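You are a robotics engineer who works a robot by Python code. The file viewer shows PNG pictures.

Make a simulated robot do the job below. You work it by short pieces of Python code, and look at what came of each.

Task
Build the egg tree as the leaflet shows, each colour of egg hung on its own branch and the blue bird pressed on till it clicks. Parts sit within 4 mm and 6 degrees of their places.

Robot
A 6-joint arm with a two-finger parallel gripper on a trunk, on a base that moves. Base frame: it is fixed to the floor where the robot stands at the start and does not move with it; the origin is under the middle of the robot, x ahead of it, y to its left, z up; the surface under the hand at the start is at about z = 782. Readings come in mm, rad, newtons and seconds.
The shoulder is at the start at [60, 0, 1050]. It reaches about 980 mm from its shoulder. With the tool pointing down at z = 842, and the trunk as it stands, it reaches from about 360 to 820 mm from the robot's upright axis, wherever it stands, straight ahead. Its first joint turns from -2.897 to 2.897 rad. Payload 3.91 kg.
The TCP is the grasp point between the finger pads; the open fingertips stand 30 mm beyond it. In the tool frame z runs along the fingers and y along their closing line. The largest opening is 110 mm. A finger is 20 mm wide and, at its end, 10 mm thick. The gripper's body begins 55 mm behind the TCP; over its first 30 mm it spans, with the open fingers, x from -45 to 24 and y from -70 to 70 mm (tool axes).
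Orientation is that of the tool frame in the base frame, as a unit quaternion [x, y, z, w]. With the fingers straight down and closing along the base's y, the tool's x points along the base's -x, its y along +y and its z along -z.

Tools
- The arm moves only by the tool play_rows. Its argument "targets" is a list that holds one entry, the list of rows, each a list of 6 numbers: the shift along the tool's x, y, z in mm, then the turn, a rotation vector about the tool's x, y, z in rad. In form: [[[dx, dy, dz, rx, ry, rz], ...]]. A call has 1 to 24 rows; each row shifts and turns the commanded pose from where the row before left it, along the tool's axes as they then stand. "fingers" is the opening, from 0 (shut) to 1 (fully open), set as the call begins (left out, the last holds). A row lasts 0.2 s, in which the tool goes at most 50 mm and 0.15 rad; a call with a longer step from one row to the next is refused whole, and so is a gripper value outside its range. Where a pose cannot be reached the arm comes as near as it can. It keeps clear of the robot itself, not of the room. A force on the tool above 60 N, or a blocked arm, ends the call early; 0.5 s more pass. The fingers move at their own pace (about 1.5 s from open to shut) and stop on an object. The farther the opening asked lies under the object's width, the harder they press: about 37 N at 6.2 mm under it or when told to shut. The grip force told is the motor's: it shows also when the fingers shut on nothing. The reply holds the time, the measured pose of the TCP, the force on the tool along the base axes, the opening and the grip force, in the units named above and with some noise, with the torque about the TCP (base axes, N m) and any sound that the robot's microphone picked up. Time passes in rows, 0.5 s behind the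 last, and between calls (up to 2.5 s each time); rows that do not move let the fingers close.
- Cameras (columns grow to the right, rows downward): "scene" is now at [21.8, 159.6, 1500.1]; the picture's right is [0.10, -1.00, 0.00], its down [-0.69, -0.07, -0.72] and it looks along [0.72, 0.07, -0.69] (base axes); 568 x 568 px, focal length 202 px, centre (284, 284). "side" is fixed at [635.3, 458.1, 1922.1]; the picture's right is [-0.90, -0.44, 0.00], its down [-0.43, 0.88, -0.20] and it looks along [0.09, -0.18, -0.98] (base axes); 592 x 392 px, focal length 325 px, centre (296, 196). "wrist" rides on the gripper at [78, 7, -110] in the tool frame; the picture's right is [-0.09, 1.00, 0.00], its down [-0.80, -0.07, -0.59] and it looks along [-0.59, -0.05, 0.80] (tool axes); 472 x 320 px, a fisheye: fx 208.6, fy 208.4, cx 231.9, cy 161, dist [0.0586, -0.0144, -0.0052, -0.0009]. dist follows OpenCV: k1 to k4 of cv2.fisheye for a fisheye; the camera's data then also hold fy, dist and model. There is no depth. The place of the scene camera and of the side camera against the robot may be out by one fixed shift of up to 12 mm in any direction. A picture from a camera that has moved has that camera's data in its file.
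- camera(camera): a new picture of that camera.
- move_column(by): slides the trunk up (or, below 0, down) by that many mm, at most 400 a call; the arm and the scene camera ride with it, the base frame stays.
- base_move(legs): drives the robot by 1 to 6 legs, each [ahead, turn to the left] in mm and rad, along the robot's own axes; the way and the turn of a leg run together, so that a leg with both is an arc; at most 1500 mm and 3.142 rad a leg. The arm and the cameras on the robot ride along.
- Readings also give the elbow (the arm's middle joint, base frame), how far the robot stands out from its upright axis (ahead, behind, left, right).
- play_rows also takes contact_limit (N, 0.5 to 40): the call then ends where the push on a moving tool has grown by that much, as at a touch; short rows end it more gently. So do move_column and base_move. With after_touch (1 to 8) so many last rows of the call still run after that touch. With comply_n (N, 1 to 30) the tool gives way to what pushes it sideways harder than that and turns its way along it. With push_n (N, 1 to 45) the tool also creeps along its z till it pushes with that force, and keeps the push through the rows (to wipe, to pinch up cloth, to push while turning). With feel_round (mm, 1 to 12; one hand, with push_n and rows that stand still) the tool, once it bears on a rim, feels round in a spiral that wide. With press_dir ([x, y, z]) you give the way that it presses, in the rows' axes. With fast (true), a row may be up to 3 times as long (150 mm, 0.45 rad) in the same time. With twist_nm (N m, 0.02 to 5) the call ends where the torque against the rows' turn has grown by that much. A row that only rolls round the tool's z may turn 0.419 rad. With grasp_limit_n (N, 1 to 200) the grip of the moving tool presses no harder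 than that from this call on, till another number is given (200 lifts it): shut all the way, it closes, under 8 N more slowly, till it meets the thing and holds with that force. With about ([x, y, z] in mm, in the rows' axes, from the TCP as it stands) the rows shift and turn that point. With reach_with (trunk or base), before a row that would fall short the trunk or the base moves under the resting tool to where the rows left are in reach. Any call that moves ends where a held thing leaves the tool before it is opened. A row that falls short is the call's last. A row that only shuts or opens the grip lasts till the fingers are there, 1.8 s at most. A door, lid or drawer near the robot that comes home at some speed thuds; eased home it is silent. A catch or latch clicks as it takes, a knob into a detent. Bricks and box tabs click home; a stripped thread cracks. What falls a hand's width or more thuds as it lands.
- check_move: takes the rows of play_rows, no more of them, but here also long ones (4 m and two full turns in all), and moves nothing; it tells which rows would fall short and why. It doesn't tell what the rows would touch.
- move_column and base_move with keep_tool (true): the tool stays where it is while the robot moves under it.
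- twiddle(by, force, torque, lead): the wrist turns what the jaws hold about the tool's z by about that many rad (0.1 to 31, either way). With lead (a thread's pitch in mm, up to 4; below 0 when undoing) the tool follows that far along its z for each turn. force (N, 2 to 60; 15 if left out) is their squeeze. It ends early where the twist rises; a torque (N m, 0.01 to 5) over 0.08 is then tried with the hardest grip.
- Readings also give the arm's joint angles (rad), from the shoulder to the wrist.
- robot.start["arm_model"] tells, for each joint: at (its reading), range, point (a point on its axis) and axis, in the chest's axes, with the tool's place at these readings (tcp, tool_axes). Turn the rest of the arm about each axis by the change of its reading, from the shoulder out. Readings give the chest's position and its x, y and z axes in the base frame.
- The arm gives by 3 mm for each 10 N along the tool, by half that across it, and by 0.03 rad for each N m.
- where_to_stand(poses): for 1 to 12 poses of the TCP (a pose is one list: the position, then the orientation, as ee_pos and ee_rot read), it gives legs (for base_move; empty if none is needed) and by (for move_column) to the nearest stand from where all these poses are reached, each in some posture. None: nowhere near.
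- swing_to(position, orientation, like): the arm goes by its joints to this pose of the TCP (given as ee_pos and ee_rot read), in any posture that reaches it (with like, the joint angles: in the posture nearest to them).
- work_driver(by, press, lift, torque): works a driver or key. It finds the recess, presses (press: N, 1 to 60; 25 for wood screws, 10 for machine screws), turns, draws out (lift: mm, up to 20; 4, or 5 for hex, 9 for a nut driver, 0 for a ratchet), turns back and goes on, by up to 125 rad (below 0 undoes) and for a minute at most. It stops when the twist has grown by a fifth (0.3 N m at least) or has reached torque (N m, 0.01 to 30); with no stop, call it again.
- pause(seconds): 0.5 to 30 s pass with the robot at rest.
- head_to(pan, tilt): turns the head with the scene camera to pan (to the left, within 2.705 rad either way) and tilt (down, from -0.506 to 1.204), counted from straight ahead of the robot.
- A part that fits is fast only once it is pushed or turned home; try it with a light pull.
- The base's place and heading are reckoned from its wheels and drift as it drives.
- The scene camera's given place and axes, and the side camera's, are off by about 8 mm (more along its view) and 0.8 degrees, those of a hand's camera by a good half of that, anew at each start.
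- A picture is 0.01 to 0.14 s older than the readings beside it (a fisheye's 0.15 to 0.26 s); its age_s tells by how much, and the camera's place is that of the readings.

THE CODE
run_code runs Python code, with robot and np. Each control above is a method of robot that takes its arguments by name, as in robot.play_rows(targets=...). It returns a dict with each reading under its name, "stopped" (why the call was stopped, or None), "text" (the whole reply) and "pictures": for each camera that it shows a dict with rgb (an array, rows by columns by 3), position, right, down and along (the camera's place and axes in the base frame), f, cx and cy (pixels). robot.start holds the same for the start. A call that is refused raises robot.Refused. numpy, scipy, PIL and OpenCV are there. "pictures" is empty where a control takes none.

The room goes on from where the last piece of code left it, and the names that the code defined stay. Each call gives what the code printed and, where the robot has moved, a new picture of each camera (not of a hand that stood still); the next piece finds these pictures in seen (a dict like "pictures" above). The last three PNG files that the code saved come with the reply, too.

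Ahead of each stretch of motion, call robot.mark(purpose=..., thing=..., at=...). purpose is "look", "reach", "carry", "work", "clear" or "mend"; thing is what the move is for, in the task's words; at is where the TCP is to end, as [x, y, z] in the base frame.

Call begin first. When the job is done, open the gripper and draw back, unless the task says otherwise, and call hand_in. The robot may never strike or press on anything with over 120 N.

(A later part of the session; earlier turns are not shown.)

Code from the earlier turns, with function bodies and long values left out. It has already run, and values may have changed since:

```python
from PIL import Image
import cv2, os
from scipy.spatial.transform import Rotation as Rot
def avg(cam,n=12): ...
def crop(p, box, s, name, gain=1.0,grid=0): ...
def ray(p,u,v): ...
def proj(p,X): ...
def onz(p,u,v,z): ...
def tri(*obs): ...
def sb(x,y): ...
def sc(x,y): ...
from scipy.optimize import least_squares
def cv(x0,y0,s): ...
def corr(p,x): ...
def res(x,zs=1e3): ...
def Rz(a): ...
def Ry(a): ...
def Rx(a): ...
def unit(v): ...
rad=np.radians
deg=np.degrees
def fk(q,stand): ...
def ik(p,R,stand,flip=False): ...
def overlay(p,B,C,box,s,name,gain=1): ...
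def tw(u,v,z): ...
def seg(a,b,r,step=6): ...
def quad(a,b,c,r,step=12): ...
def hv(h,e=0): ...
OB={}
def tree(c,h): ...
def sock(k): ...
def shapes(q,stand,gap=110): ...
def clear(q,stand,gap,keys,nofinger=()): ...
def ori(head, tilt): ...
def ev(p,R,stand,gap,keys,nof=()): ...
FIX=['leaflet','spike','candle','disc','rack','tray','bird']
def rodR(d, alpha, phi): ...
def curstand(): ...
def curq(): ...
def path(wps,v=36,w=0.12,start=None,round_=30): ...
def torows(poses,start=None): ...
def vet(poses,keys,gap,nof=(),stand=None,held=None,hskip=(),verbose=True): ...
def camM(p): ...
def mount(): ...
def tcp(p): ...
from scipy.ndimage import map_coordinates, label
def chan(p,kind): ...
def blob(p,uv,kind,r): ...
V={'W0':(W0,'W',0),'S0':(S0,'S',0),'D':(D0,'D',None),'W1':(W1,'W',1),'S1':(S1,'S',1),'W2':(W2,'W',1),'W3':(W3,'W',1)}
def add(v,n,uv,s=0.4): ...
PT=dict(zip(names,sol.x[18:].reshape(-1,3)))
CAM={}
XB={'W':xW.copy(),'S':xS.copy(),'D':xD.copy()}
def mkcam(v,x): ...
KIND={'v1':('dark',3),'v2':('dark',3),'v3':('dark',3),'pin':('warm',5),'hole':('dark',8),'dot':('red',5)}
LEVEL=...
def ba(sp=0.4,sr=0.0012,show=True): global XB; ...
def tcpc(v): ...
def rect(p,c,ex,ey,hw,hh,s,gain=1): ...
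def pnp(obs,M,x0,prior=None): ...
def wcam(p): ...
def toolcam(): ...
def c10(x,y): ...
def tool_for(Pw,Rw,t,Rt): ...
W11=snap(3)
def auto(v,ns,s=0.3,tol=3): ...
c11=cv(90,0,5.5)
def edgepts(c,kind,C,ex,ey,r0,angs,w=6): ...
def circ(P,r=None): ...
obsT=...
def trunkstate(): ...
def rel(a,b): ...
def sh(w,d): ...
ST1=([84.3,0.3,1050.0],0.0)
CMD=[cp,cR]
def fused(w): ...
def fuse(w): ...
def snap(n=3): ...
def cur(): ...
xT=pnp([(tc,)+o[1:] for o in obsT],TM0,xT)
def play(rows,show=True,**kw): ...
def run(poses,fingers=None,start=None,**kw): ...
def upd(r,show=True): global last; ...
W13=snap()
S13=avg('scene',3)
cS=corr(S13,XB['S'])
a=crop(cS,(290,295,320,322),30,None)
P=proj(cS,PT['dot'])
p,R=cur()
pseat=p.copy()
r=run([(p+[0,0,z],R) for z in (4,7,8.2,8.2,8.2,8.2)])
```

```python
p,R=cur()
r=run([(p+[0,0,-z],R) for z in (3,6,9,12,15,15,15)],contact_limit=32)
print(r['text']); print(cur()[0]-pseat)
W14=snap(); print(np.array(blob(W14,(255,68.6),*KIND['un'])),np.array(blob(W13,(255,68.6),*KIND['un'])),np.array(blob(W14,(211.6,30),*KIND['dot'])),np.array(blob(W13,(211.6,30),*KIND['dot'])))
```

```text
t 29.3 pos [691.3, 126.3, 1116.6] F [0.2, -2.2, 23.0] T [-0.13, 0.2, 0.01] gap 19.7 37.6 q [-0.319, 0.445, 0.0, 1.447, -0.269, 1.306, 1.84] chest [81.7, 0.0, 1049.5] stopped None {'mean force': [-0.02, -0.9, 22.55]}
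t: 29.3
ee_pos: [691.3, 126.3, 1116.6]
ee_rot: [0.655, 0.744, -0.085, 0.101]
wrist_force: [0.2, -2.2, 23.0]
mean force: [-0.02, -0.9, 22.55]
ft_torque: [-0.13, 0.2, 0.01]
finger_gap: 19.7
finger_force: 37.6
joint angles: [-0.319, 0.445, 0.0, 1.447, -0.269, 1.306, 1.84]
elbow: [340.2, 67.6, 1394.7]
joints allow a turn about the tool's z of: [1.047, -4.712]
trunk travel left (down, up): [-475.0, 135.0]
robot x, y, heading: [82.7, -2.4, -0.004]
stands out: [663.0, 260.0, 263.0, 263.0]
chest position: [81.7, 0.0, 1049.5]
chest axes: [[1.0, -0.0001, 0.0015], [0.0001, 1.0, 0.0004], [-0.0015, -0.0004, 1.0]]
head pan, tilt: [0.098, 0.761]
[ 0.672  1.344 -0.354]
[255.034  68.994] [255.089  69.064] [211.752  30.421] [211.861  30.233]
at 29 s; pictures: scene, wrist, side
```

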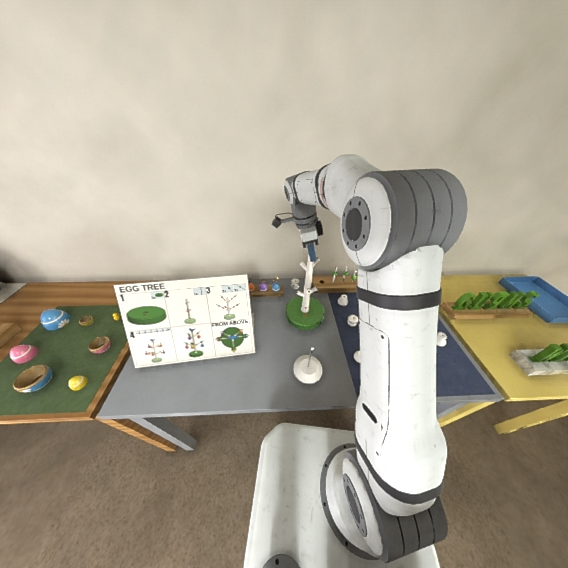

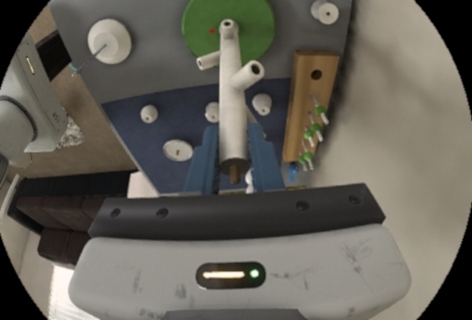

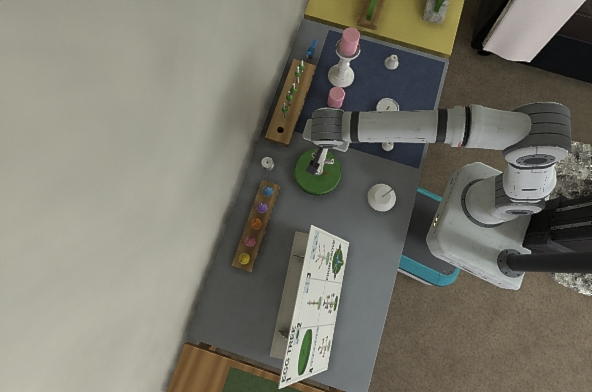

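```python
TH=rad(7.7); O=np.array([693.4,122.3,0]); RT=Rz(TH)
SK={'front':(180,30,957.5,90),'left':(90,30,918.4,90),'right':(-90,30,938,90),'ul':(56,40,1051,60),'ur':(-56,40,1071,60)}
BR={1:[890.8,-12.3,902],2:[897.6,-61.8,902],3:[904.2,-111.2,872],4:[910.9,-160.7,902],5:[917.5,-210.2,872]}
def rebuild():
    for k,v in BR.items(): OB['b%d'%k]=np.vstack([seg([v[0],v[1],812],v,4),[[v[0],v[1],v[2]-34,11]]])
    OB['trunk']=np.vstack([tree(O,TH),[[O[0],O[1],1130,5]]])
    for k in SK:
        m,o,l=sock(k); OB['B'+k]=np.vstack([seg(m,m+o*l,4),[list(m+o*(l-34))+[11]]])
        t=m+o*(l-20); OB['H'+k]=np.array([list(t-[0,0,46])+[22],list(t-[0,0,6])+[13]])
rebuild()
p,R=cur()
robot.mark(purpose='clear',thing='trunk of the egg tree',at=[float(v) for v in p+[0,0,70]])
r=run([(p+[0,0,6],R),(p+[0,0,10.5],R)])
p,R=cur()
AL=42
def pickpose(k,h,al=None):
    R=ori(h,al or AL); return np.array(BR[k])-[0,0,7]-18*R[:,2],R
pg,Rb=pickpose(1,10)
pa=[(p,R)]+path([(p+[0,0,75],R),(np.array([790,20,1170]),ori(-35,25)),(np.array([835,-25,1060]),ori(5,38)),(pg-70*Rb[:,2]+[0,0,10],Rb)],v=30,w=0.13,round_=40)
o=vet(pa,FIX+['trunk','b1','b2'],45)
for b in SK:
    m,o_,l=sock(b); out=[]
    for ph in range(-120,121,15):
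        R_=rodR(-o_,AL,ph); cs=[ev(m+o_*(l-7+s)-R_[:,2]*18,R_,ST1,25,FIX+['trunk']) for s in (0,35)]; c=min(cs,key=lambda t:t[0])
        if c[0]>15: print(b,ph,c[:2],ik(m+o_*(l-7)-R_[:,2]*18,R_,ST1).round(2))
```

```text
t 29.9 pos [690.6, 125.6, 1118.0] F [0.5, -1.5, 4.0] T [-0.18, 0.02, 0.02] gap 19.7 37.4 q [-0.319, 0.443, 0.0, 1.443, -0.269, 1.311, 1.838] chest [81.7, 0.5, 1049.0] stopped None {}
0 [ 691.  126. 1117.] [-0.32  0.45  1.44 -0.27  1.31  1.84] 0.01 0.69 (6.8, 'trunk/fl') None
1 [ 691.  126. 1132.] [-0.32  0.44  1.41 -0.27  1.35  1.83] 0.03 0.66 (6.8, 'trunk/fl') None
2 [ 692.  126. 1160.] [-0.32  0.43  1.35 -0.26  1.42  1.8 ] 0.07 0.59 (8.8, 'trunk/fl') None
3 [ 696.  121. 1179.] [-0.31  0.42  1.3  -0.27  1.45  1.75] 0.06 0.56 (18.7, 'trunk/fr') None
4 [ 704.  112. 1188.] [-0.3   0.42  1.29 -0.29  1.44  1.65] 0.09 0.57 (24.6, 'trunk/fr') None
5 [ 716.   99. 1187.] [-0.28  0.42  1.29 -0.31  1.38  1.52] 0.13 0.62 (31.0, 'trunk/fr') None
6 [ 729.   85. 1184.] [-0.25  0.42  1.31 -0.32  1.32  1.39] 0.14 0.69 (44.7, 'trunk/fr') None
7 [ 742.   71. 1181.] [-0.22  0.42  1.32 -0.33  1.25  1.25] 0.14 0.75 (62.7, 'trunk/fr') None
8 [ 755.   58. 1178.] [-0.19  0.42  1.33 -0.33  1.19  1.11] 0.14 0.82 (82.0, 'trunk/fr') None
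9 [ 768.   44. 1175.] [-0.16  0.43  1.34 -0.32  1.12  0.96] 0.15 0.89 (93.2, 'trunk/cam') None
10 [ 780.   30. 1170.] [-0.13  0.43  1.35 -0.3   1.04  0.81] 0.15 0.96 (83.0, 'trunk/cam') None
11 [ 791.   19. 1160.] [-0.1   0.43  1.38 -0.27  0.95  0.66] 0.15 1.06 (72.6, 'trunk/cam') None
12 [ 800.   10. 1145.] [-0.07  0.43  1.43 -0.22  0.83  0.5 ] 0.16 1.14 (65.4, 'trunk/cam') None
13 [ 808.    2. 1126.] [-0.03  0.44  1.48 -0.15  0.71  0.33] 0.18 1.08 (67.2, 'trunk/cam') None
14 [ 816.   -6. 1107.] [ 0.    0.45  1.52 -0.04  0.6   0.11] 0.22 1.04 (78.8, 'trunk/body') None
15 [ 824.  -14. 1088.] [ 0.04  0.48  1.55  0.12  0.51 -0.17] 0.28 1.01 (77.3, 'trunk/rail') None
16 [ 830.  -20. 1067.] [ 0.07  0.51  1.58  0.32  0.45 -0.47] 0.3 0.99 (72.6, 'trunk/rail') None
17 [ 834.  -25. 1042.] [ 0.1   0.54  1.6   0.53  0.4  -0.75] 0.28 0.96 (71.3, 'trunk/rail') None
18 [ 835.  -28. 1014.] [ 0.11  0.58  1.63  0.75  0.36 -1.01] 0.26 0.93 (73.1, 'trunk/rail') None
19 [835. -29. 985.] [ 0.12  0.62  1.66  1.    0.32 -1.29] 0.28 0.9 (64.3, 'b2/fr') None
20 [835. -30. 970.] [ 0.13  0.64  1.68  1.13  0.32 -1.45] 0.15 0.89 (53.0, 'b2/fr') None
front -75 (63.5, 'trunk/fl') [0.15 0.26 2.41 1.67 0.9  2.33]
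front -60 (63.5, 'trunk/fl') [0.1  0.21 2.35 1.44 0.75 2.41]
front -45 (63.5, 'trunk/fr') [0.03 0.17 2.3  1.16 0.62 2.54]
front -30 (63.5, 'trunk/fl') [-0.06  0.15  2.25  0.8   0.53  2.75]
front 15 (38.5, 'trunk/cam') [-0.36  0.16  2.19 -0.47  0.56 -2.71]
front 30 (63.0, 'trunk/cam') [-0.45  0.18  2.2  -0.78  0.65 -2.56]
front 45 (63.5, 'trunk/fl') [-0.54  0.22  2.22 -1.03  0.77 -2.46]
front 60 (63.5, 'trunk/fr') [-0.61  0.27  2.25 -1.24  0.89 -2.41]
front 75 (63.5, 'trunk/fr') [-0.66  0.32  2.3  -1.42  1.01 -2.38]
front 90 (56.7, 'spike/rail') [-0.7   0.38  2.35 -1.59  1.14 -2.38]
front 105 (48.8, 'spike/rail') [-0.72  0.45  2.41 -1.76  1.28 -2.39]
left 15 (15.9, 'leaflet/rail') [-0.5   0.75  1.34 -0.25  1.35 -1.29]
left 30 (23.4, 'leaflet/rail') [-0.49  0.86  1.16 -0.22  1.58 -1.51]
left 45 (31.2, 'leaflet/rail') [-0.49  0.98  0.98 -0.23  1.82 -1.71]
right -45 (61.3, 'trunk/rail') [0.09 0.88 1.13 0.3  1.74 1.82]
right -30 (60.5, 'trunk/cam') [0.08 0.77 1.28 0.28 1.52 1.62]
right -15 (41.8, 'trunk/cam') [0.08 0.66 1.44 0.29 1.3  1.4 ]
right 0 (31.2, 'trunk/cam') [0.09 0.57 1.59 0.35 1.08 1.16]
right 15 (34.0, 'trunk/cam') [0.12 0.49 1.74 0.48 0.87 0.85]
right 30 (59.8, 'trunk/rail') [0.15 0.44 1.86 0.72 0.72 0.43]
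right 45 (60.0, 'trunk/rail') [ 0.19  0.43  1.96  1.06  0.66 -0.11]
right 60 (63.5, 'trunk/fl') [ 0.24  0.44  2.04  1.39  0.73 -0.65]
right 75 (63.5, 'trunk/fl') [ 0.29  0.49  2.07  1.6   0.88 -1.07]
right 90 (63.5, 'trunk/fr') [ 0.33  0.57  2.07  1.68  1.07 -1.39]
right 105 (63.5, 'trunk/fl') [ 0.36  0.66  2.02  1.68  1.27 -1.64]
right 120 (63.5, 'trunk/fr') [ 0.38  0.75  1.94  1.63  1.45 -1.84]
ul -105 (17.0, 'leaflet/cam') [-0.64  0.78  1.29 -1.1   1.68  1.25]
ul -90 (34.2, 'trunk/fl') [-0.63  0.69  1.37 -1.03  1.52  1.05]
ul -75 (34.2, 'trunk/fl') [-0.61  0.61  1.43 -0.93  1.37  0.81]
ul -60 (34.2, 'trunk/fl') [-0.57  0.56  1.44 -0.79  1.26  0.52]
ul -45 (34.2, 'trunk/fr') [-0.51  0.53  1.43 -0.62  1.2   0.2 ]
ul -30 (34.2, 'trunk/fr') [-0.46  0.53  1.37 -0.42  1.22 -0.14]
ul -15 (34.2, 'trunk/fr') [-0.4   0.57  1.28 -0.24  1.3  -0.46]
ul 0 (34.2, 'trunk/fr') [-0.35  0.63  1.16 -0.1   1.45 -0.74]
ul 15 (34.2, 'trunk/fr') [-0.31  0.73  1.    0.01  1.64 -0.98]
ur -15 (34.2, 'trunk/fr') [-0.1   0.69  1.02  0.02  1.67  1.12]
ur 0 (34.2, 'trunk/fl') [-0.07  0.59  1.19  0.11  1.46  0.89]
ur 15 (34.2, 'trunk/fl') [-0.02  0.51  1.32  0.24  1.28  0.62]
ur 30 (34.2, 'trunk/fl') [0.03 0.46 1.43 0.42 1.17 0.29]
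ur 45 (34.2, 'trunk/fl') [ 0.09  0.44  1.51  0.62  1.12 -0.07]
ur 60 (34.2, 'trunk/fl') [ 0.14  0.46  1.55  0.82  1.16 -0.42]
ur 75 (34.2, 'trunk/fl') [ 0.19  0.51  1.55  0.98  1.25 -0.75]
ur 90 (34.2, 'trunk/fr') [ 0.22  0.58  1.52  1.1   1.39 -1.02]
ur 105 (34.2, 'trunk/fr') [ 0.24  0.66  1.46  1.16  1.56 -1.24]
ur 120 (34.2, 'trunk/fl') [ 0.24  0.76  1.36  1.2   1.73 -1.43]
at 30 s; pictures: scene, wrist, side
```

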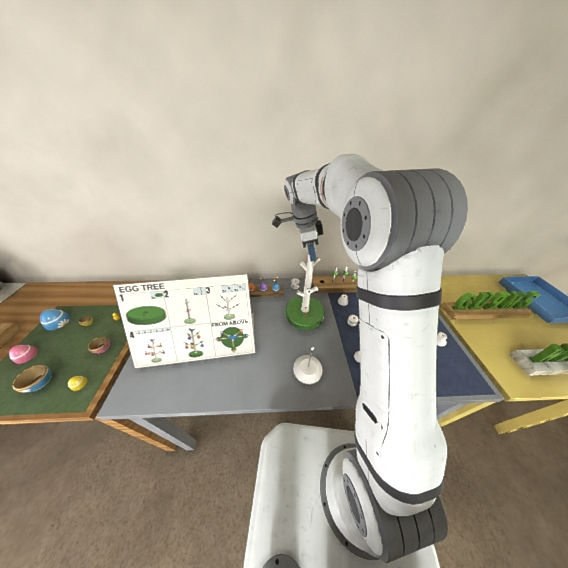

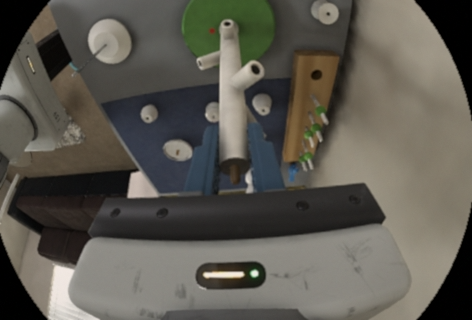

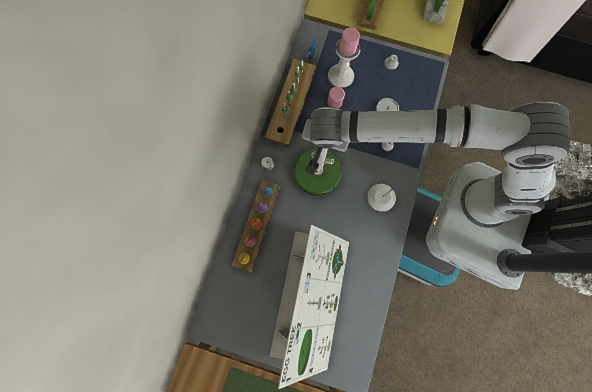

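```python
AL=44
pg,Rb=pickpose(1,5)
pa=[(p,R),(p+[0,0,1],R)]+path([(p+[0,0,78],R),(np.array([790,20,1175]),ori(-35,25)),(np.array([835,-22,1060]),ori(0,38)),(pg-65*Rb[:,2]+[0,0,10],Rb)],v=31,w=0.13,round_=40)
robot.mark(purpose='reach',thing='long branch for the left socket',at=[float(v) for v in pg])
print(len(pa),[ (x[3],x[5]) for x in vet(pa,FIX+['trunk','b1','b2'],45,verbose=False)][-8:])
r=run(pa,fingers=0.4)
W15=snap(); print(tcp(W15)[0]-pa[-1][0])
crop(W15,(100,20,300,170),6,'a.png',1.1,grid=10)
```

```text
22 [(np.float64(0.15), (63.0, 'trunk/cam')), (np.float64(0.19), (73.1, 'trunk/cam')), (np.float64(0.25), (77.1, 'trunk/body')), (np.float64(0.27), (69.7, 'trunk/rail')), (np.float64(0.29), (64.1, 'trunk/rail')), (np.float64(0.33), (65.0, 'trunk/rail')), (np.float64(0.45), (61.7, 'b2/fr')), (np.float64(0.25), (51.0, 'b2/fr'))]
t 35.6 pos [832.6, -26.2, 962.9] F [-0.1, -0.6, 0.6] T [-0.02, -0.04, 0.0] gap 43.8 0.0 q [0.103, 0.637, 0.0, 1.731, 1.435, 0.223, -1.663] chest [82.0, 0.5, 1049.4] stopped None {}
[-1.837 -0.943 -2.154]
at 36 s; pictures: scene, wrist, side, a.png
```

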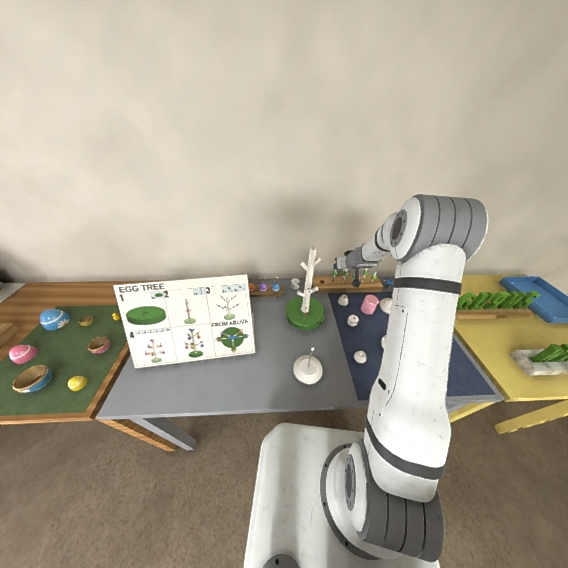

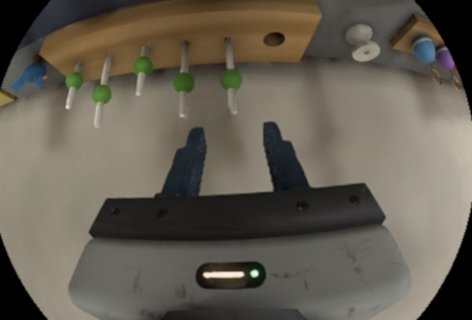

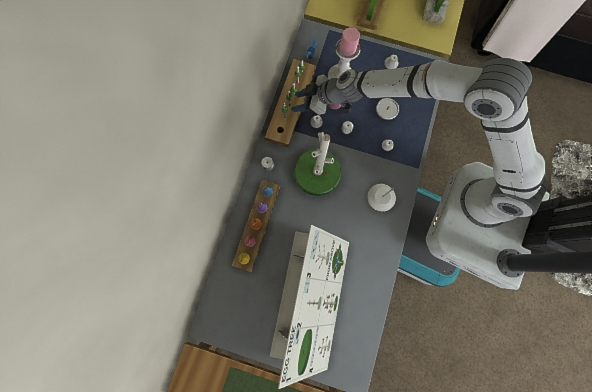

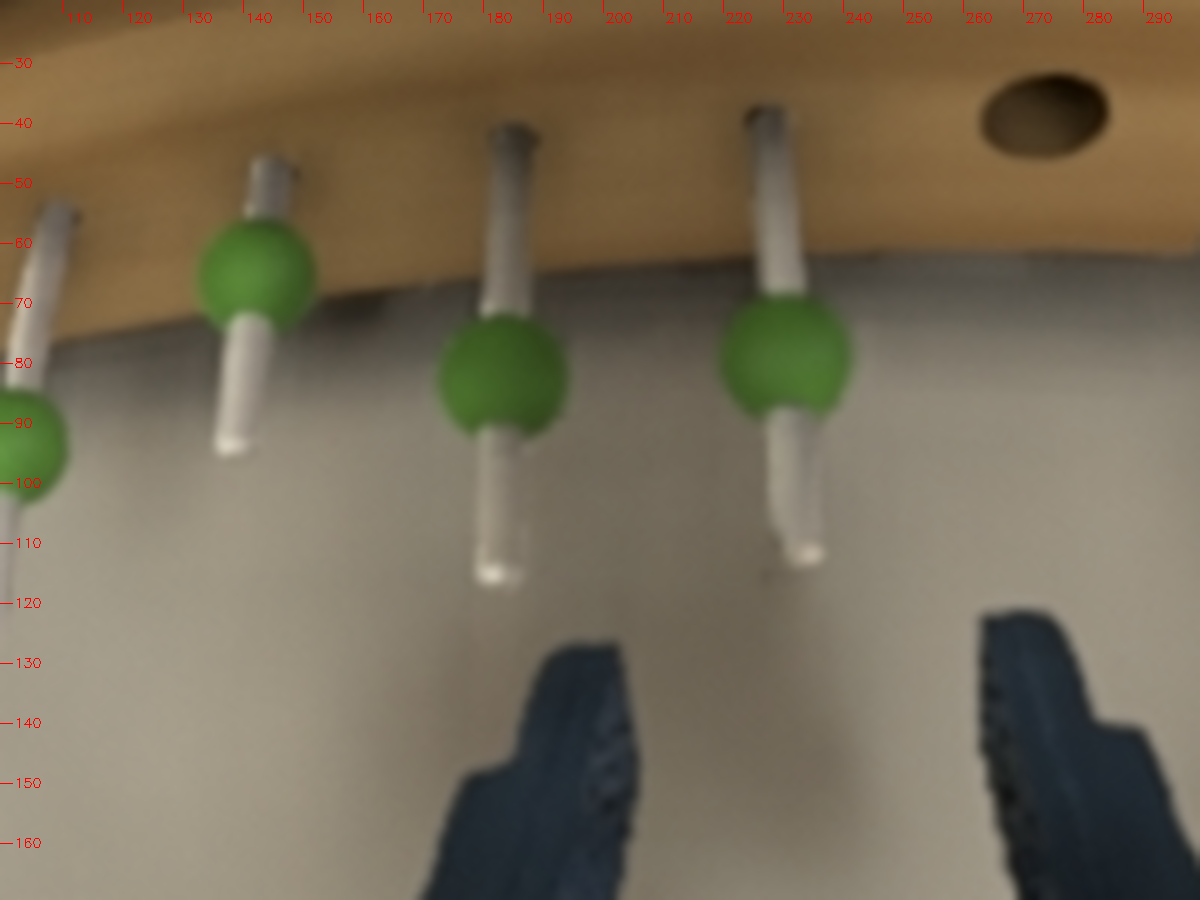

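```python
def ballfit(c,X,r0=11,kind='green',skip=None,w=3.5):
    X=np.array(X,float)
    for it in range(3):
        d=unit(X-c['position']); ey=unit(np.array(skip if skip is not None else [0,0,1.])); ey=unit(ey-d*(ey@d)); ex=np.cross(ey,d)
        an=rad(np.r_[np.arange(-56,57,7),np.arange(124,237,7)])
        P=edgepts(c,kind,X,ex,ey,r0,an,w)
        s=least_squares(lambda x:np.hypot(*(P-x[:2]).T)-x[2],[0,0,r0],loss='soft_l1',f_scale=.3); X=X+s.x[0]*ex+s.x[1]*ey
    return proj(c,X),s.x[2],s.fun.std()
V['W15']=(W15,'W',1); c=mkcam('W15',XB); c15=cv(100,20,6)
for i in range(1,6):
    uv,rr,sd=ballfit(c,PT['b%d'%i]); print(i,uv,uv-proj(c,PT['b%d'%i]),round(rr,2),round(sd,2)); add('W15','b%d'%i,uv,0.25)
for v,ids in (('W2',[1,2,3,4,5]),('W3',[1,2,3]),('W4',[1,2,3]),('W5',[1,2,3]),('W6',[1,2,3]),('W11',[1]),('W12',[1])):
    for i in ids:
        uv,rr,sd=ballfit(CAM[v],PT['b%d'%i],w=5); print(v,i,(uv-proj(CAM[v],PT['b%d'%i])).round(2),round(rr,2),round(sd,2)); add(v,'b%d'%i,uv,0.3)
add('W15','tbase',c15(1045,116),0.3); auto('W15',['gob'])
ba(0.6,0.001,show=['b1','b2','b3','b4','b5','tbase','hole'])
c=CAM['W15']
for i,(h,t) in {1:((767,122),(799,552)),2:((514,142),(500,573)),3:((273,173),(236,445))}.items():
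    H=onz(c,*c15(*h),PT['tbase'][2]); o,d=ray(c,*c15(*t)); b=PT['b%d'%i]; s=((b-o)[:2]@d[:2])/(d[:2]@d[:2]); print(i,'hole',H,'ball',b,'tip',o+s*d)
```

```text
1 [230.585  79.449] [-0.983 -1.449] 11.29 0.09
2 [183.371  82.743] [-0.439 -1.487] 11.29 0.07
3 [142.173  65.935] [-0.175 -0.512] 11.18 0.06
4 [101.068  94.248] [ 0.661 -1.304] 11.12 0.07
5 [73.681 80.318] [ 1.109 -0.559] 11.2 0.11
W2 1 [-0.17 -0.06] 11.14 0.14
W2 2 [ 0.01 -0.29] 11.16 0.15
W2 3 [-0.25  0.31] 11.12 0.11
W2 4 [-0.1 -0.1] 11.28 0.16
W2 5 [-0.06  0.18] 11.04 0.17
W3 1 [-0.06  0.8 ] 11.45 0.17
W3 2 [-0.1   0.65] 11.5 0.14
W3 3 [-0.22  0.7 ] 11.36 0.13
W4 1 [-0.21  0.46] 11.51 0.2
W4 2 [-0.2   0.48] 11.59 0.17
W4 3 [-0.4   0.68] 11.48 0.12
W5 1 [-0.01  0.55] 11.52 0.12
W5 2 [0.06 0.37] 11.74 0.2
W5 3 [0.04 0.46] 11.42 0.13
W6 1 [-0.42  0.58] 11.59 0.14
W6 2 [-0.24  0.34] 11.48 0.15
W6 3 [-0.31  0.41] 11.33 0.1
W11 1 [-0.31 -0.1 ] 10.79 0.21
W12 1 [-0.72  0.06] 10.9 0.2
W15 gob [367.2  54.5] [-0.91 -2.29] 
cost 57.1 n 250 W [-2.159 -0.579  1.312] [ 4.626  6.293 -1.338] sd [0.27  0.559 0.43 ] [1.539 1.369 1.303] {'st0': array([ 2.203,  0.298, -0.001])}
hole [692.7 122.  811.8] sd [0.7 0.8 1.1] {'W0': 0.1, 'S0': 0.2, 'D': 0.2, 'W1': 0.2, 'W2': 0.1, 'S1': 0.0}
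b2 [898.9 -62.6 867.4] sd [0.6 0.5 0.9] {'S0': 0.3, 'D': 0.4, 'W2': 0.2, 'W3': 0.2, 'S1': 0.5, 'W4': 0.1, 'W5': 0.0, 'W6': 0.1, 'W11': 0.1, 'W15': 0.0}
b3 [ 905.3 -111.6  838.1] sd [0.7 0.6 1. ] {'S0': 0.2, 'D': 0.3, 'W2': 0.2, 'W3': 0.1, 'S1': 0.2, 'W11': 0.9, 'W15': 0.0, 'W4': 0.2, 'W5': 0.1, 'W6': 0.1}
b4 [ 912.5 -161.   867.4] sd [0.9 0.8 0.9] {'S0': 0.0, 'D': 0.4, 'W2': 0.2, 'S1': 0.3, 'W11': 0.3, 'W15': 0.1}
b5 [ 918.7 -209.8  838.1] sd [1. 1. 1.] {'S0': 0.1, 'D': 0.5, 'W2': 0.3, 'S1': 0.3, 'W11': 0.3, 'W15': 0.1}
b1 [891.9 -13.  867.4] sd [0.5 0.4 0.8] {'W2': 0.1, 'W3': 0.3, 'S1': 0.4, 'W4': 0.0, 'W5': 0.1, 'W6': 0.2, 'W11': 0.4, 'W15': 0.1, 'W12': 0.7}
tbase [884.3  41.6 809.7] sd [0.8 0.5 1.2] {'W3': 0.5, 'W2': 0.3, 'W4': 0.7, 'W11': 0.2, 'W15': 0.1}
1 hole [893.3   -13.086 809.742] ball [891.922 -12.985 867.357] tip [891.988 -13.328 904.71 ]
2 hole [900.744 -62.413 809.742] ball [898.852 -62.646 867.417] tip [898.85  -62.673 904.92 ]
3 hole [ 907.207 -111.944  809.742] ball [ 905.251 -111.627  838.134] tip [ 905.243 -111.652  874.898]
at 36 s; pictures: none, as the robot has not moved
```

```python
for i in BR: BR[i]=list(PT['b%d'%i]+[0,0,37.3])
def rebuild():
    for k,v in BR.items(): OB['b%d'%k]=np.vstack([seg([v[0],v[1],812],v,4),[[v[0],v[1],v[2]-37,11]]])
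    OB['trunk']=np.vstack([tree(O,TH),[[O[0],O[1],1130,5]]])
    for k in SK:
        m,o,l=sock(k); OB['B'+k]=np.vstack([seg(m,m+o*l,4),[list(m+o*(l-37))+[11]]])
        t=m+o*(l-22); OB['H'+k]=np.array([list(t-[0,0,46])+[22],list(t-[0,0,6])+[13]])
rebuild()
def pickpose(k,h,al=None):
    R=ori(h,al or AL); return np.array(BR[k])-[0,0,7.5]-18*R[:,2],R
pg,Rb=pickpose(1,5)
r=run(path([(pg,Rb)],v=20),fingers=0.22,start=CMD)
W16=snap(); V['W16']=(W16,'W',1); c=mkcam('W16',XB)
for i in range(1,4):
    uv,rr,sd=ballfit(c,PT['b%d'%i]); print(i,uv,uv-proj(c,PT['b%d'%i]),round(rr,2),round(sd,2)); add('W16','b%d'%i,uv,0.25)
p,R=tcp(W16); print('cmd err',p-pg)
crop(W16,(150,10,310,170),7,'a.png',1.1,grid=10)
```

```text
t 37.0 pos [880.7, -15.7, 909.5] F [0.4, 0.7, -0.3] T [-0.03, 0.02, 0.0] gap 23.9 0.1 q [0.079, 0.812, 0.0, 1.559, 1.443, 0.208, -1.655] chest [82.0, 0.5, 1049.4] stopped None {}
1 [230.571 106.844] [-1.111  1.92 ] 11.44 0.1
2 [165.035 111.678] [-0.358  1.87 ] 11.34 0.08
3 [112.085  86.148] [-0.241  1.26 ] 11.35 0.11
cmd err [ 1.428 -0.234  0.171]
at 37 s; pictures: scene, wrist, side, a.png
```

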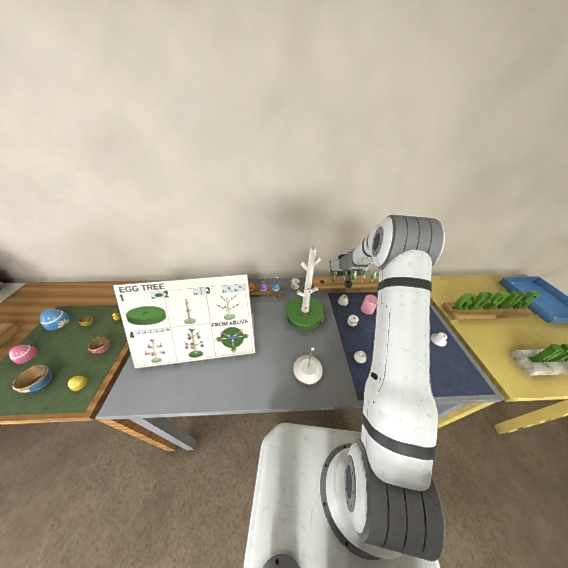

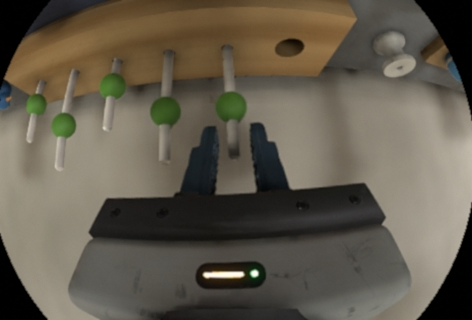

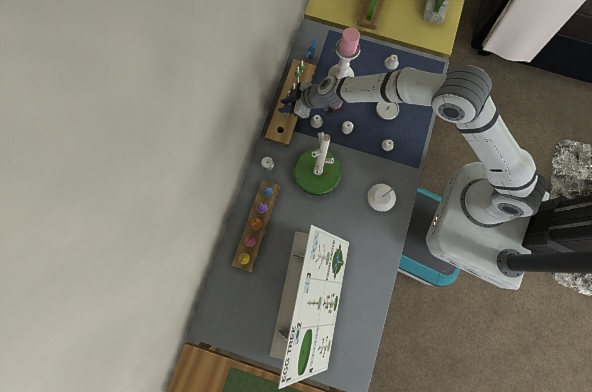

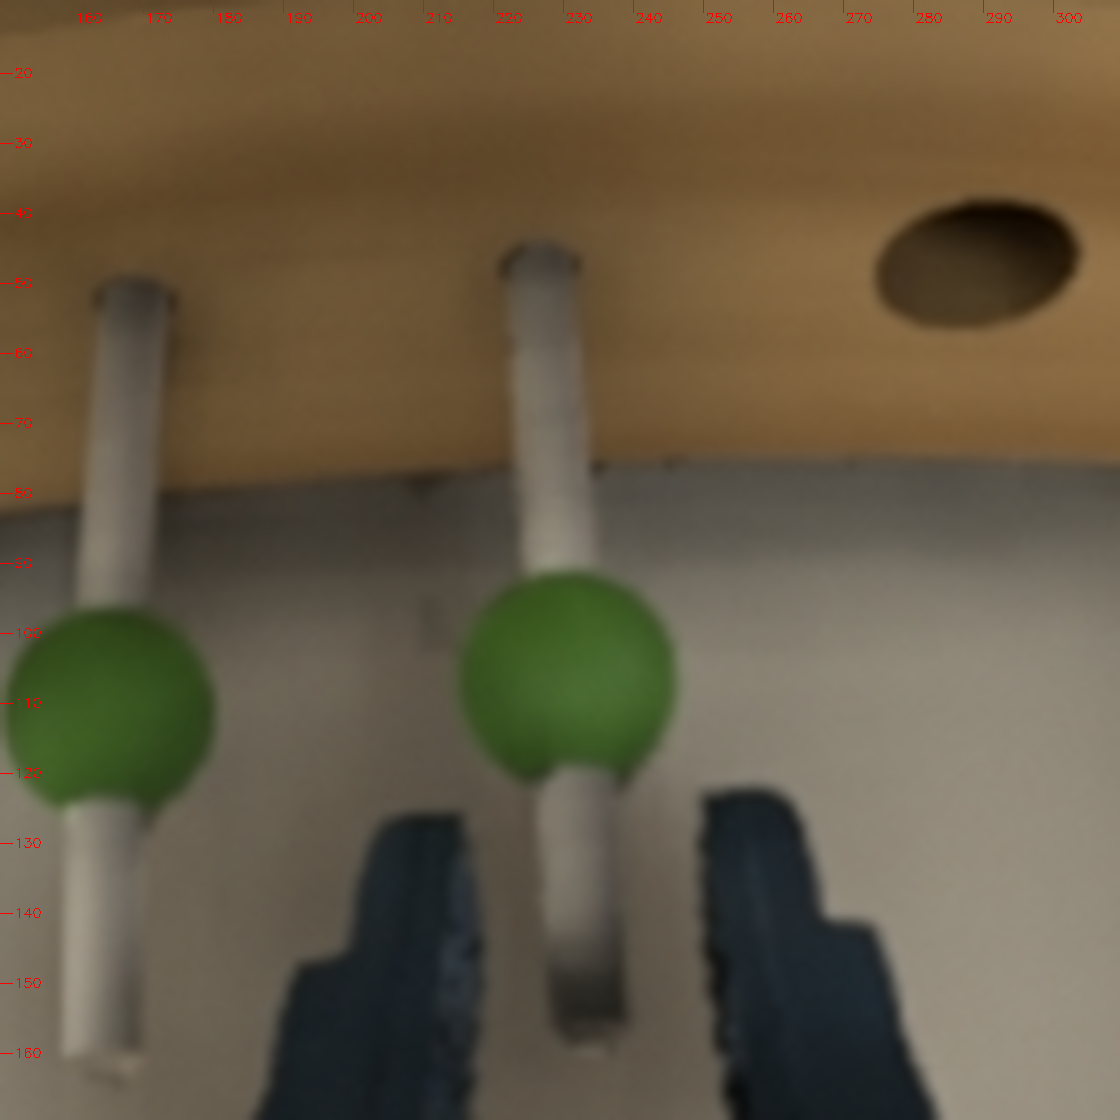

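```python
c16=cv(150,10,7); add('W16','tbase',c16(978,263),0.3)
for i in (4,5):
    uv,rr,sd=ballfit(c,PT['b%d'%i]); add('W16','b%d'%i,uv,0.25)
KIND['gob']=('dark',3.5); auto('W16',['gob'])
r=play([[0]*6]*2,fingers=0.0,grasp_limit_n=20)
W17=snap()
robot.mark(purpose='carry',thing='long branch for the left socket',at=[690,235,975])
p,R=cur()
r=run([(p+[0,0,5*i],R) for i in range(1,9)],contact_limit=6)
W18=snap(); print(tcp(W18)[0]-tcp(W17)[0])
Image.fromarray(np.hstack([crop(w,(195,0,275,170),7,None,1.2,grid=10) for w in (W17,W18)])).save('a.png')
```

```text
W16 gob [400.3  66.4] [-0.65  0.9 ] 
t 38.9 pos [880.7, -15.7, 909.6] F [-0.2, -0.6, 0.0] T [0.01, -0.01, 0.01] gap 6.5 31.7 q [0.079, 0.812, 0.0, 1.559, 1.436, 0.208, -1.648] chest [82.1, 0.5, 1049.3] stopped None {'mean force': [-0.2, 0.25, 0.0]}
t 41.1 pos [880.3, -14.3, 951.0] F [-0.3, 0.4, -0.9] T [-0.02, 0.03, 0.03] gap 6.5 31.8 q [0.077, 0.745, 0.0, 1.555, 1.138, 0.227, -1.34] chest [82.0, 0.6, 1049.3] stopped None {}
[-0.747  1.19  41.163]
at 41 s; pictures: scene, wrist, side, a.png
```

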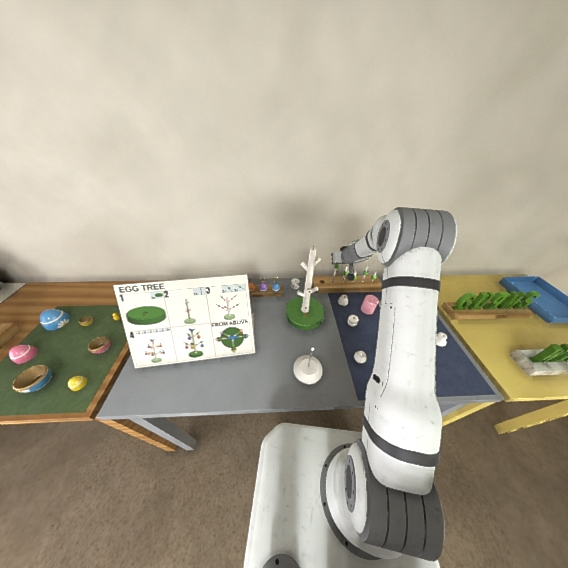

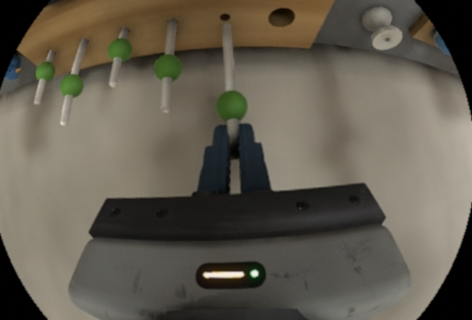

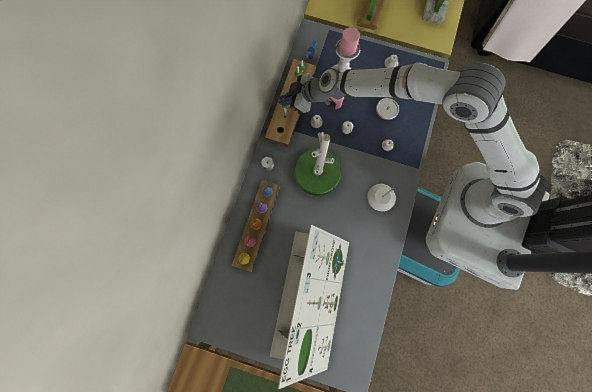

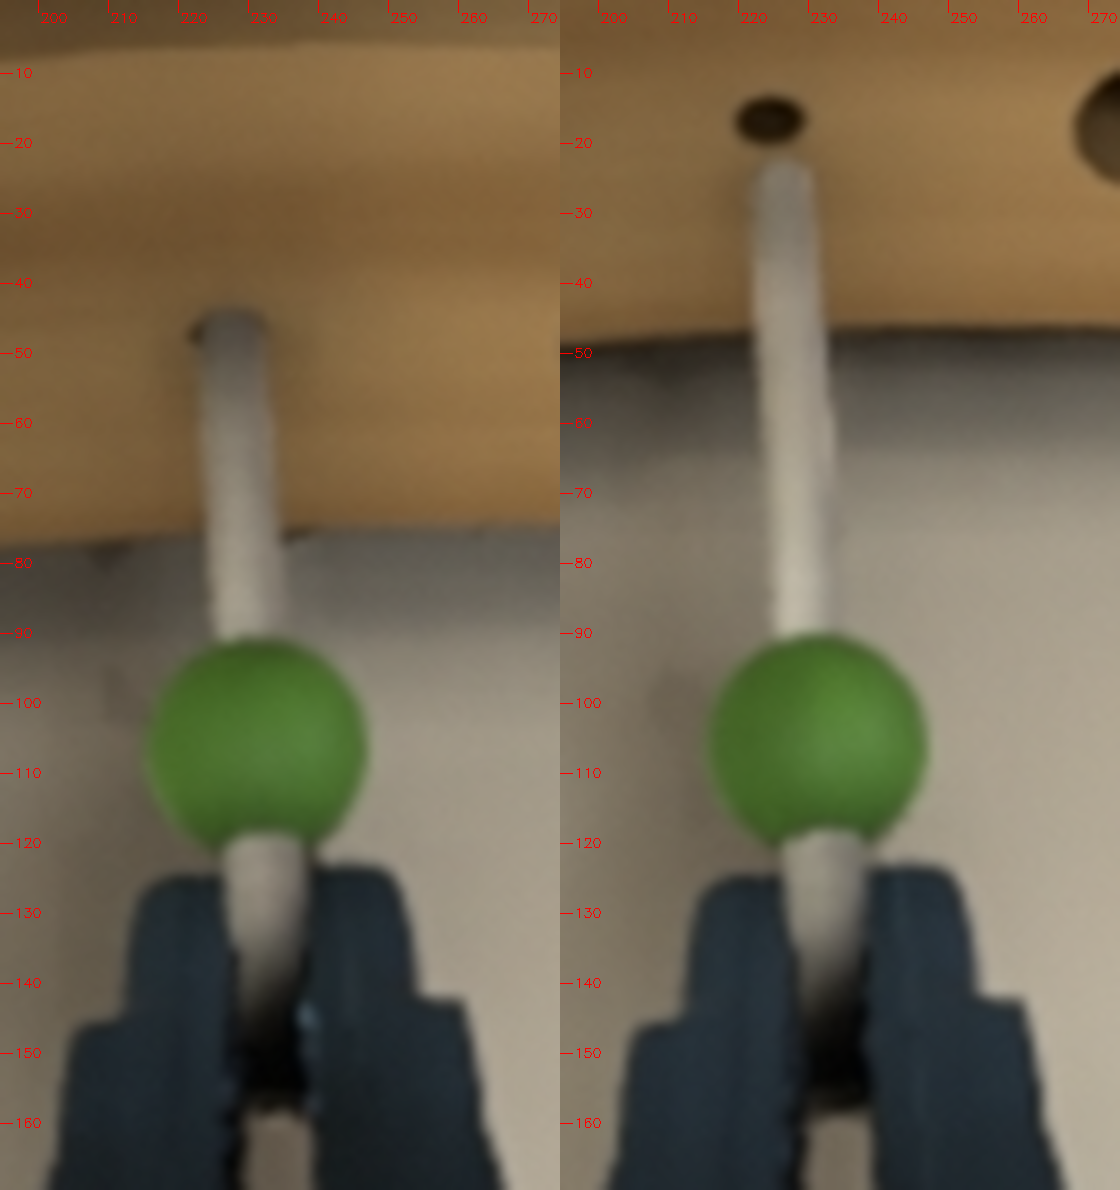

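```python
def addview(name,w,ids,s=1):
    V[name]=(w,'W',s); c=mkcam(name,XB)
    for i in ids:
        uv,rr,sd=ballfit(c,PT['b%d'%i])
        if sd<0.3: add(name,'b%d'%i,uv,0.25)
        else: print('skip',name,i,sd)
addview('W17',W17,[2,3,4,5]); addview('W18',W18,[2,3,4,5]); auto('W17',['gob']); auto('W18',['gob'])
KIND['tbase']=('dark',19); auto('W17',['tbase']); auto('W16',['tbase']); KIND['tbase']=('dark',16.5); auto('W18',['tbase'])
add('W18','h1',blob(W18,(224.6,16.6),'dark',7.5),.25); add('W16','h1',c16(540,266),.4); add('W15','h1',c15(767,122),.5); add('W11','h1',c11(1190,485),.6)
LEVEL.append((['h1','tbase'],0.3))
ba(0.6,0.001,show=['b1','b2','b3','b4','b5','tbase','hole','h1'])
tc=toolcam()
for v in('W16','W17','W18'):
    p,R=tcpc('W16' if v=='W16' else 'W17'); Bt=R.T@(PT['b1']-p); uv,rr,sd=ballfit(dict(tc,f64=V[v][0]['f64']),Bt,skip=R[2]); print(v,'ball tool',Bt,uv,proj(tc,Bt),rr,'d',-R[2],deg(np.arctan2(-R[2,0],-R[2,2])),'hole',R.T@(PT['h1']-p))
for i in (2,3): print([round(ballfit(CAM[v],PT['b%d'%i])[1],2) for v in('W15','W16','W17','W18')])
def lineray(c,uv,A,d):
    o,r_=ray(c,*uv); s=np.linalg.lstsq(np.c_[d,-r_],o-A,rcond=None)[0]; return s[0],(o+s[1]*r_)-(A+s[0]*d)
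d=-R[2]; n=unit(tc['position']-Bt-d*((tc['position']-Bt)@d))
print('length',lineray(tc,(226.3,22.3),Bt+3*n,d))
crop(W18,(210,8,242,40),25,'a.png',1.2,grid=5)
```

```text
W17 gob [400.2  66.5] [-0.05  0.81] 
W18 gob [386.6  37.8] [0.48 1.16] 
W17 tbase [289.9  45.9] [ 0.85 -0.16] 
W16 tbase [289.9  45.8] [0.   0.52] 
W18 tbase [280.3  15.5] [1.35 0.37] 
cost 67.4 n 295 W [-2.166 -0.783  1.008] [ 3.111  6.407 -1.589] sd [0.245 0.539 0.396] [1.34  1.223 1.209] {'st0': array([ 2.317,  0.179, -0.001])}
hole [692.9 121.8 812.5] sd [0.7 0.7 1. ] {'W0': 0.1, 'S0': 0.2, 'D': 0.2, 'W1': 0.2, 'W2': 0.1, 'S1': 0.0}
b2 [898.7 -62.5 868.5] sd [0.5 0.3 0.6] {'S0': 0.2, 'D': 0.4, 'W2': 0.2, 'W3': 0.2, 'S1': 0.5, 'W4': 0.1, 'W5': 0.0, 'W6': 0.1, 'W11': 0.1, 'W15': 0.2, 'W16': 0.1, 'W17': 0.1, 'W18': 0.0}
b3 [ 905.5 -111.5  838.8] sd [0.6 0.4 0.7] {'S0': 0.2, 'D': 0.4, 'W2': 0.2, 'W3': 0.1, 'S1': 0.2, 'W11': 0.9, 'W15': 0.1, 'W4': 0.2, 'W5': 0.1, 'W6': 0.1, 'W16': 0.1, 'W17': 0.1, 'W18': 0.3}
b4 [ 912.2 -160.6  868.5] sd [0.8 0.6 0.7] {'S0': 0.1, 'D': 0.3, 'W2': 0.2, 'S1': 0.4, 'W11': 0.3, 'W15': 0.1, 'W16': 0.1, 'W17': 0.1, 'W18': 0.1}
b5 [ 919.4 -209.8  838.7] sd [0.8 0.8 0.7] {'S0': 0.1, 'D': 0.6, 'W2': 0.3, 'S1': 0.3, 'W11': 0.4, 'W15': 0.0, 'W16': 0.1, 'W17': 0.1, 'W18': 0.2}
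b1 [891.9 -13.  868.4] sd [0.5 0.3 0.6] {'W2': 0.1, 'W3': 0.3, 'S1': 0.4, 'W4': 0.1, 'W5': 0.2, 'W6': 0.2, 'W11': 0.5, 'W15': 0.1, 'W12': 0.7, 'W16': 0.3}
tbase [883.6  41.9 810.4] sd [0.7 0.4 0.8] {'W3': 0.3, 'W2': 0.7, 'W4': 0.3, 'W11': 0.5, 'W15': 0.7, 'W16': 0.2, 'W17': 0.3, 'W18': 0.2}
h1 [893.2 -12.7 810.4] sd [0.8 0.4 0.9] {'W18': 0.1, 'W16': 0.1, 'W15': 0.3, 'W11': 0.4}
W16 ball tool [20.622 -0.292 38.069] [230.569 106.847] [230.811 106.709] 11.447154424042909 d [ 0.693 -0.003  0.721] 43.89677465574107 hole [59.872 -0.46  80.759]
W17 ball tool [20.989  0.481 37.945] [231.203 106.572] [231.805 106.23 ] 11.538314553344442 d [ 0.693 -0.003  0.721] 43.861908921869464 hole [60.213  0.315 80.66 ]
W18 ball tool [20.989  0.481 37.945] [231.128 106.004] [231.805 106.23 ] 11.498938307411642 d [ 0.693 -0.003  0.721] 43.861908921869464 hole [60.213  0.315 80.66 ]
[np.float64(11.38), np.float64(11.35), np.float64(11.4), np.float64(11.49)]
[np.float64(11.26), np.float64(11.38), np.float64(11.32), np.float64(11.41)]
length (np.float64(85.02934404062485), array([-0.009,  0.578,  0.011]))
at 41 s; pictures: a.png
```

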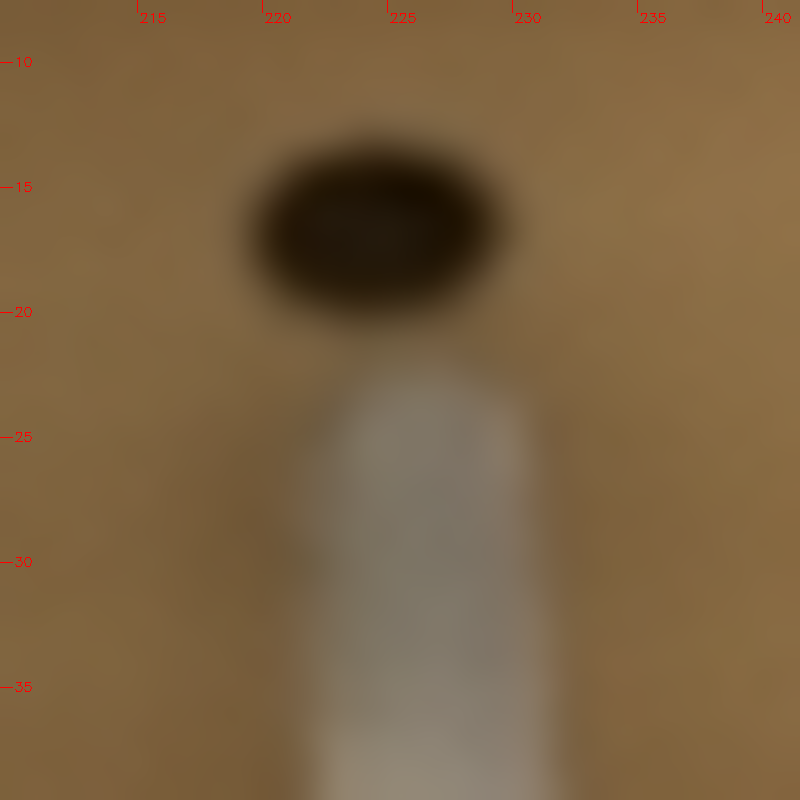

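```python
TC=np.r_[(PT['ttop'][:2]+PT['tbase'][:2])/2,811.]
TM0={n:PT[n]-TC for n in('ln','lf','un','ttop','toppin','tbase')}
xT=pnp([(tc,)+o[1:] for o in obsT],TM0,xT); RtT=Rot.from_rotvec(xT[3:]).as_matrix()
cT=dict(tc,f64=W11['f64']); cT['position']=RtT.T@(tc['position']-xT[:3])
for k in('right','down','along'): cT[k]=RtT.T@tc[k]
def sockcurves(c,m,o,ro=7.7,ri=4.4,L=20):
    e1=unit(np.cross(o,m-c['position'])); e2=np.cross(o,e1); t=np.linspace(0,2*np.pi,40)[:,None]
    ring=np.cos(t)*e1+np.sin(t)*e2; s=np.linspace(1,L,20)[:,None]
    return [proj(c,m+ro*ring),proj(c,m+ri*ring),proj(c,m+ro*e1-s*o),proj(c,m-ro*e1-s*o)]
def edgescore(c,curves):
    sc=0
    for P in curves:
        T=np.gradient(P,axis=0); N=np.c_[-T[:,1],T[:,0]]; N/=np.linalg.norm(N,axis=1)[:,None]
        if 'spl' not in c:
            from scipy.ndimage import spline_filter; c['spl']=spline_filter(c['f64'].mean(2))
        g=lambda Q:map_coordinates(c['spl'],[Q[:,1],Q[:,0]],order=3,prefilter=False,mode='nearest')
        sc+=np.sqrt(np.abs(g(P+.5*N)-g(P-.5*N))+1).mean()
    return sc
def draw(c,curves,box,s,gain=1.1,col=(255,0,0),a=None):
    if a is None: a=crop(c,box,s,None,gain,grid=10)
    for P in curves: cv2.polylines(a,[np.round((np.atleast_2d(P)+.5-box[:2])*s).astype(np.int32)],False,col,1)
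    return a
from scipy.optimize import minimize
c4w=dict(CAM['W4']); c4w['position']=c4w['position']-TC
ims=[]
for c in (cT,c4w):
    cs=[]
    for n,h,e in(('lf',-82.2,30),('un',154,40),('ln',187.7,30)):
        def f(x):
            m=TM0[n]+x[0]*c['right']+x[1]*c['down']; return sockcurves(c,m,hv(rad(h+x[5]),rad(x[2])),x[3],x[4])
        best=min([minimize(lambda x:-edgescore(c,f(x))+x[5]**2*0.1,[0,0,e0,7.7,4.4,0],method='Powell') for e0 in (e-8,e,e+8)],key=lambda s:s.fun)
        print(n,best.x,best.fun); cs+=f(best.x)
    ims.append(draw(c,cs,(188,10,272,100),8))
Image.fromarray(np.hstack(ims)).save('a.png')
print(TM0)
```

```text
pnp [ 76.126  -0.516 296.061] [  10.616 -164.773   -1.665] res [-0.   0.3  0.3 -0.2  0.   0.5 -0.4 -0.2  0.1  0.2 -0.3 -0.9] sd [0.529 0.495 0.488 0.01  0.003 0.003]
lf [-0.015  0.098 34.366  8.245  2.852 -0.853] -25.58605332597166
un [ 0.114  0.239 33.633  8.156  3.888  0.196] -26.44584013182444
ln [-3.061  0.244 12.026  6.928  6.056 -0.657] -22.038454193764935
lf [ 0.111  0.619 33.852  8.087  3.606 -0.255] -21.902099880839557
un [ 0.354 -0.375 62.978  6.787  3.932  0.609] -23.286798148742985
ln [ 0.152 -0.1   82.119  7.602  3.161  0.029] -21.93994511844197
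{'ln': array([-36.292,  -4.907, 108.372]), 'lf': array([  4.842, -36.637, 147.778]), 'un': array([-33.415,  16.2  , 240.448]), 'ttop': array([  0.272,  -0.356, 309.782]), 'toppin': array([  0.296,  -0.421, 321.077]), 'tbase': array([-0.272,  0.356, -0.623])}
at 41 s; pictures: a.png
```

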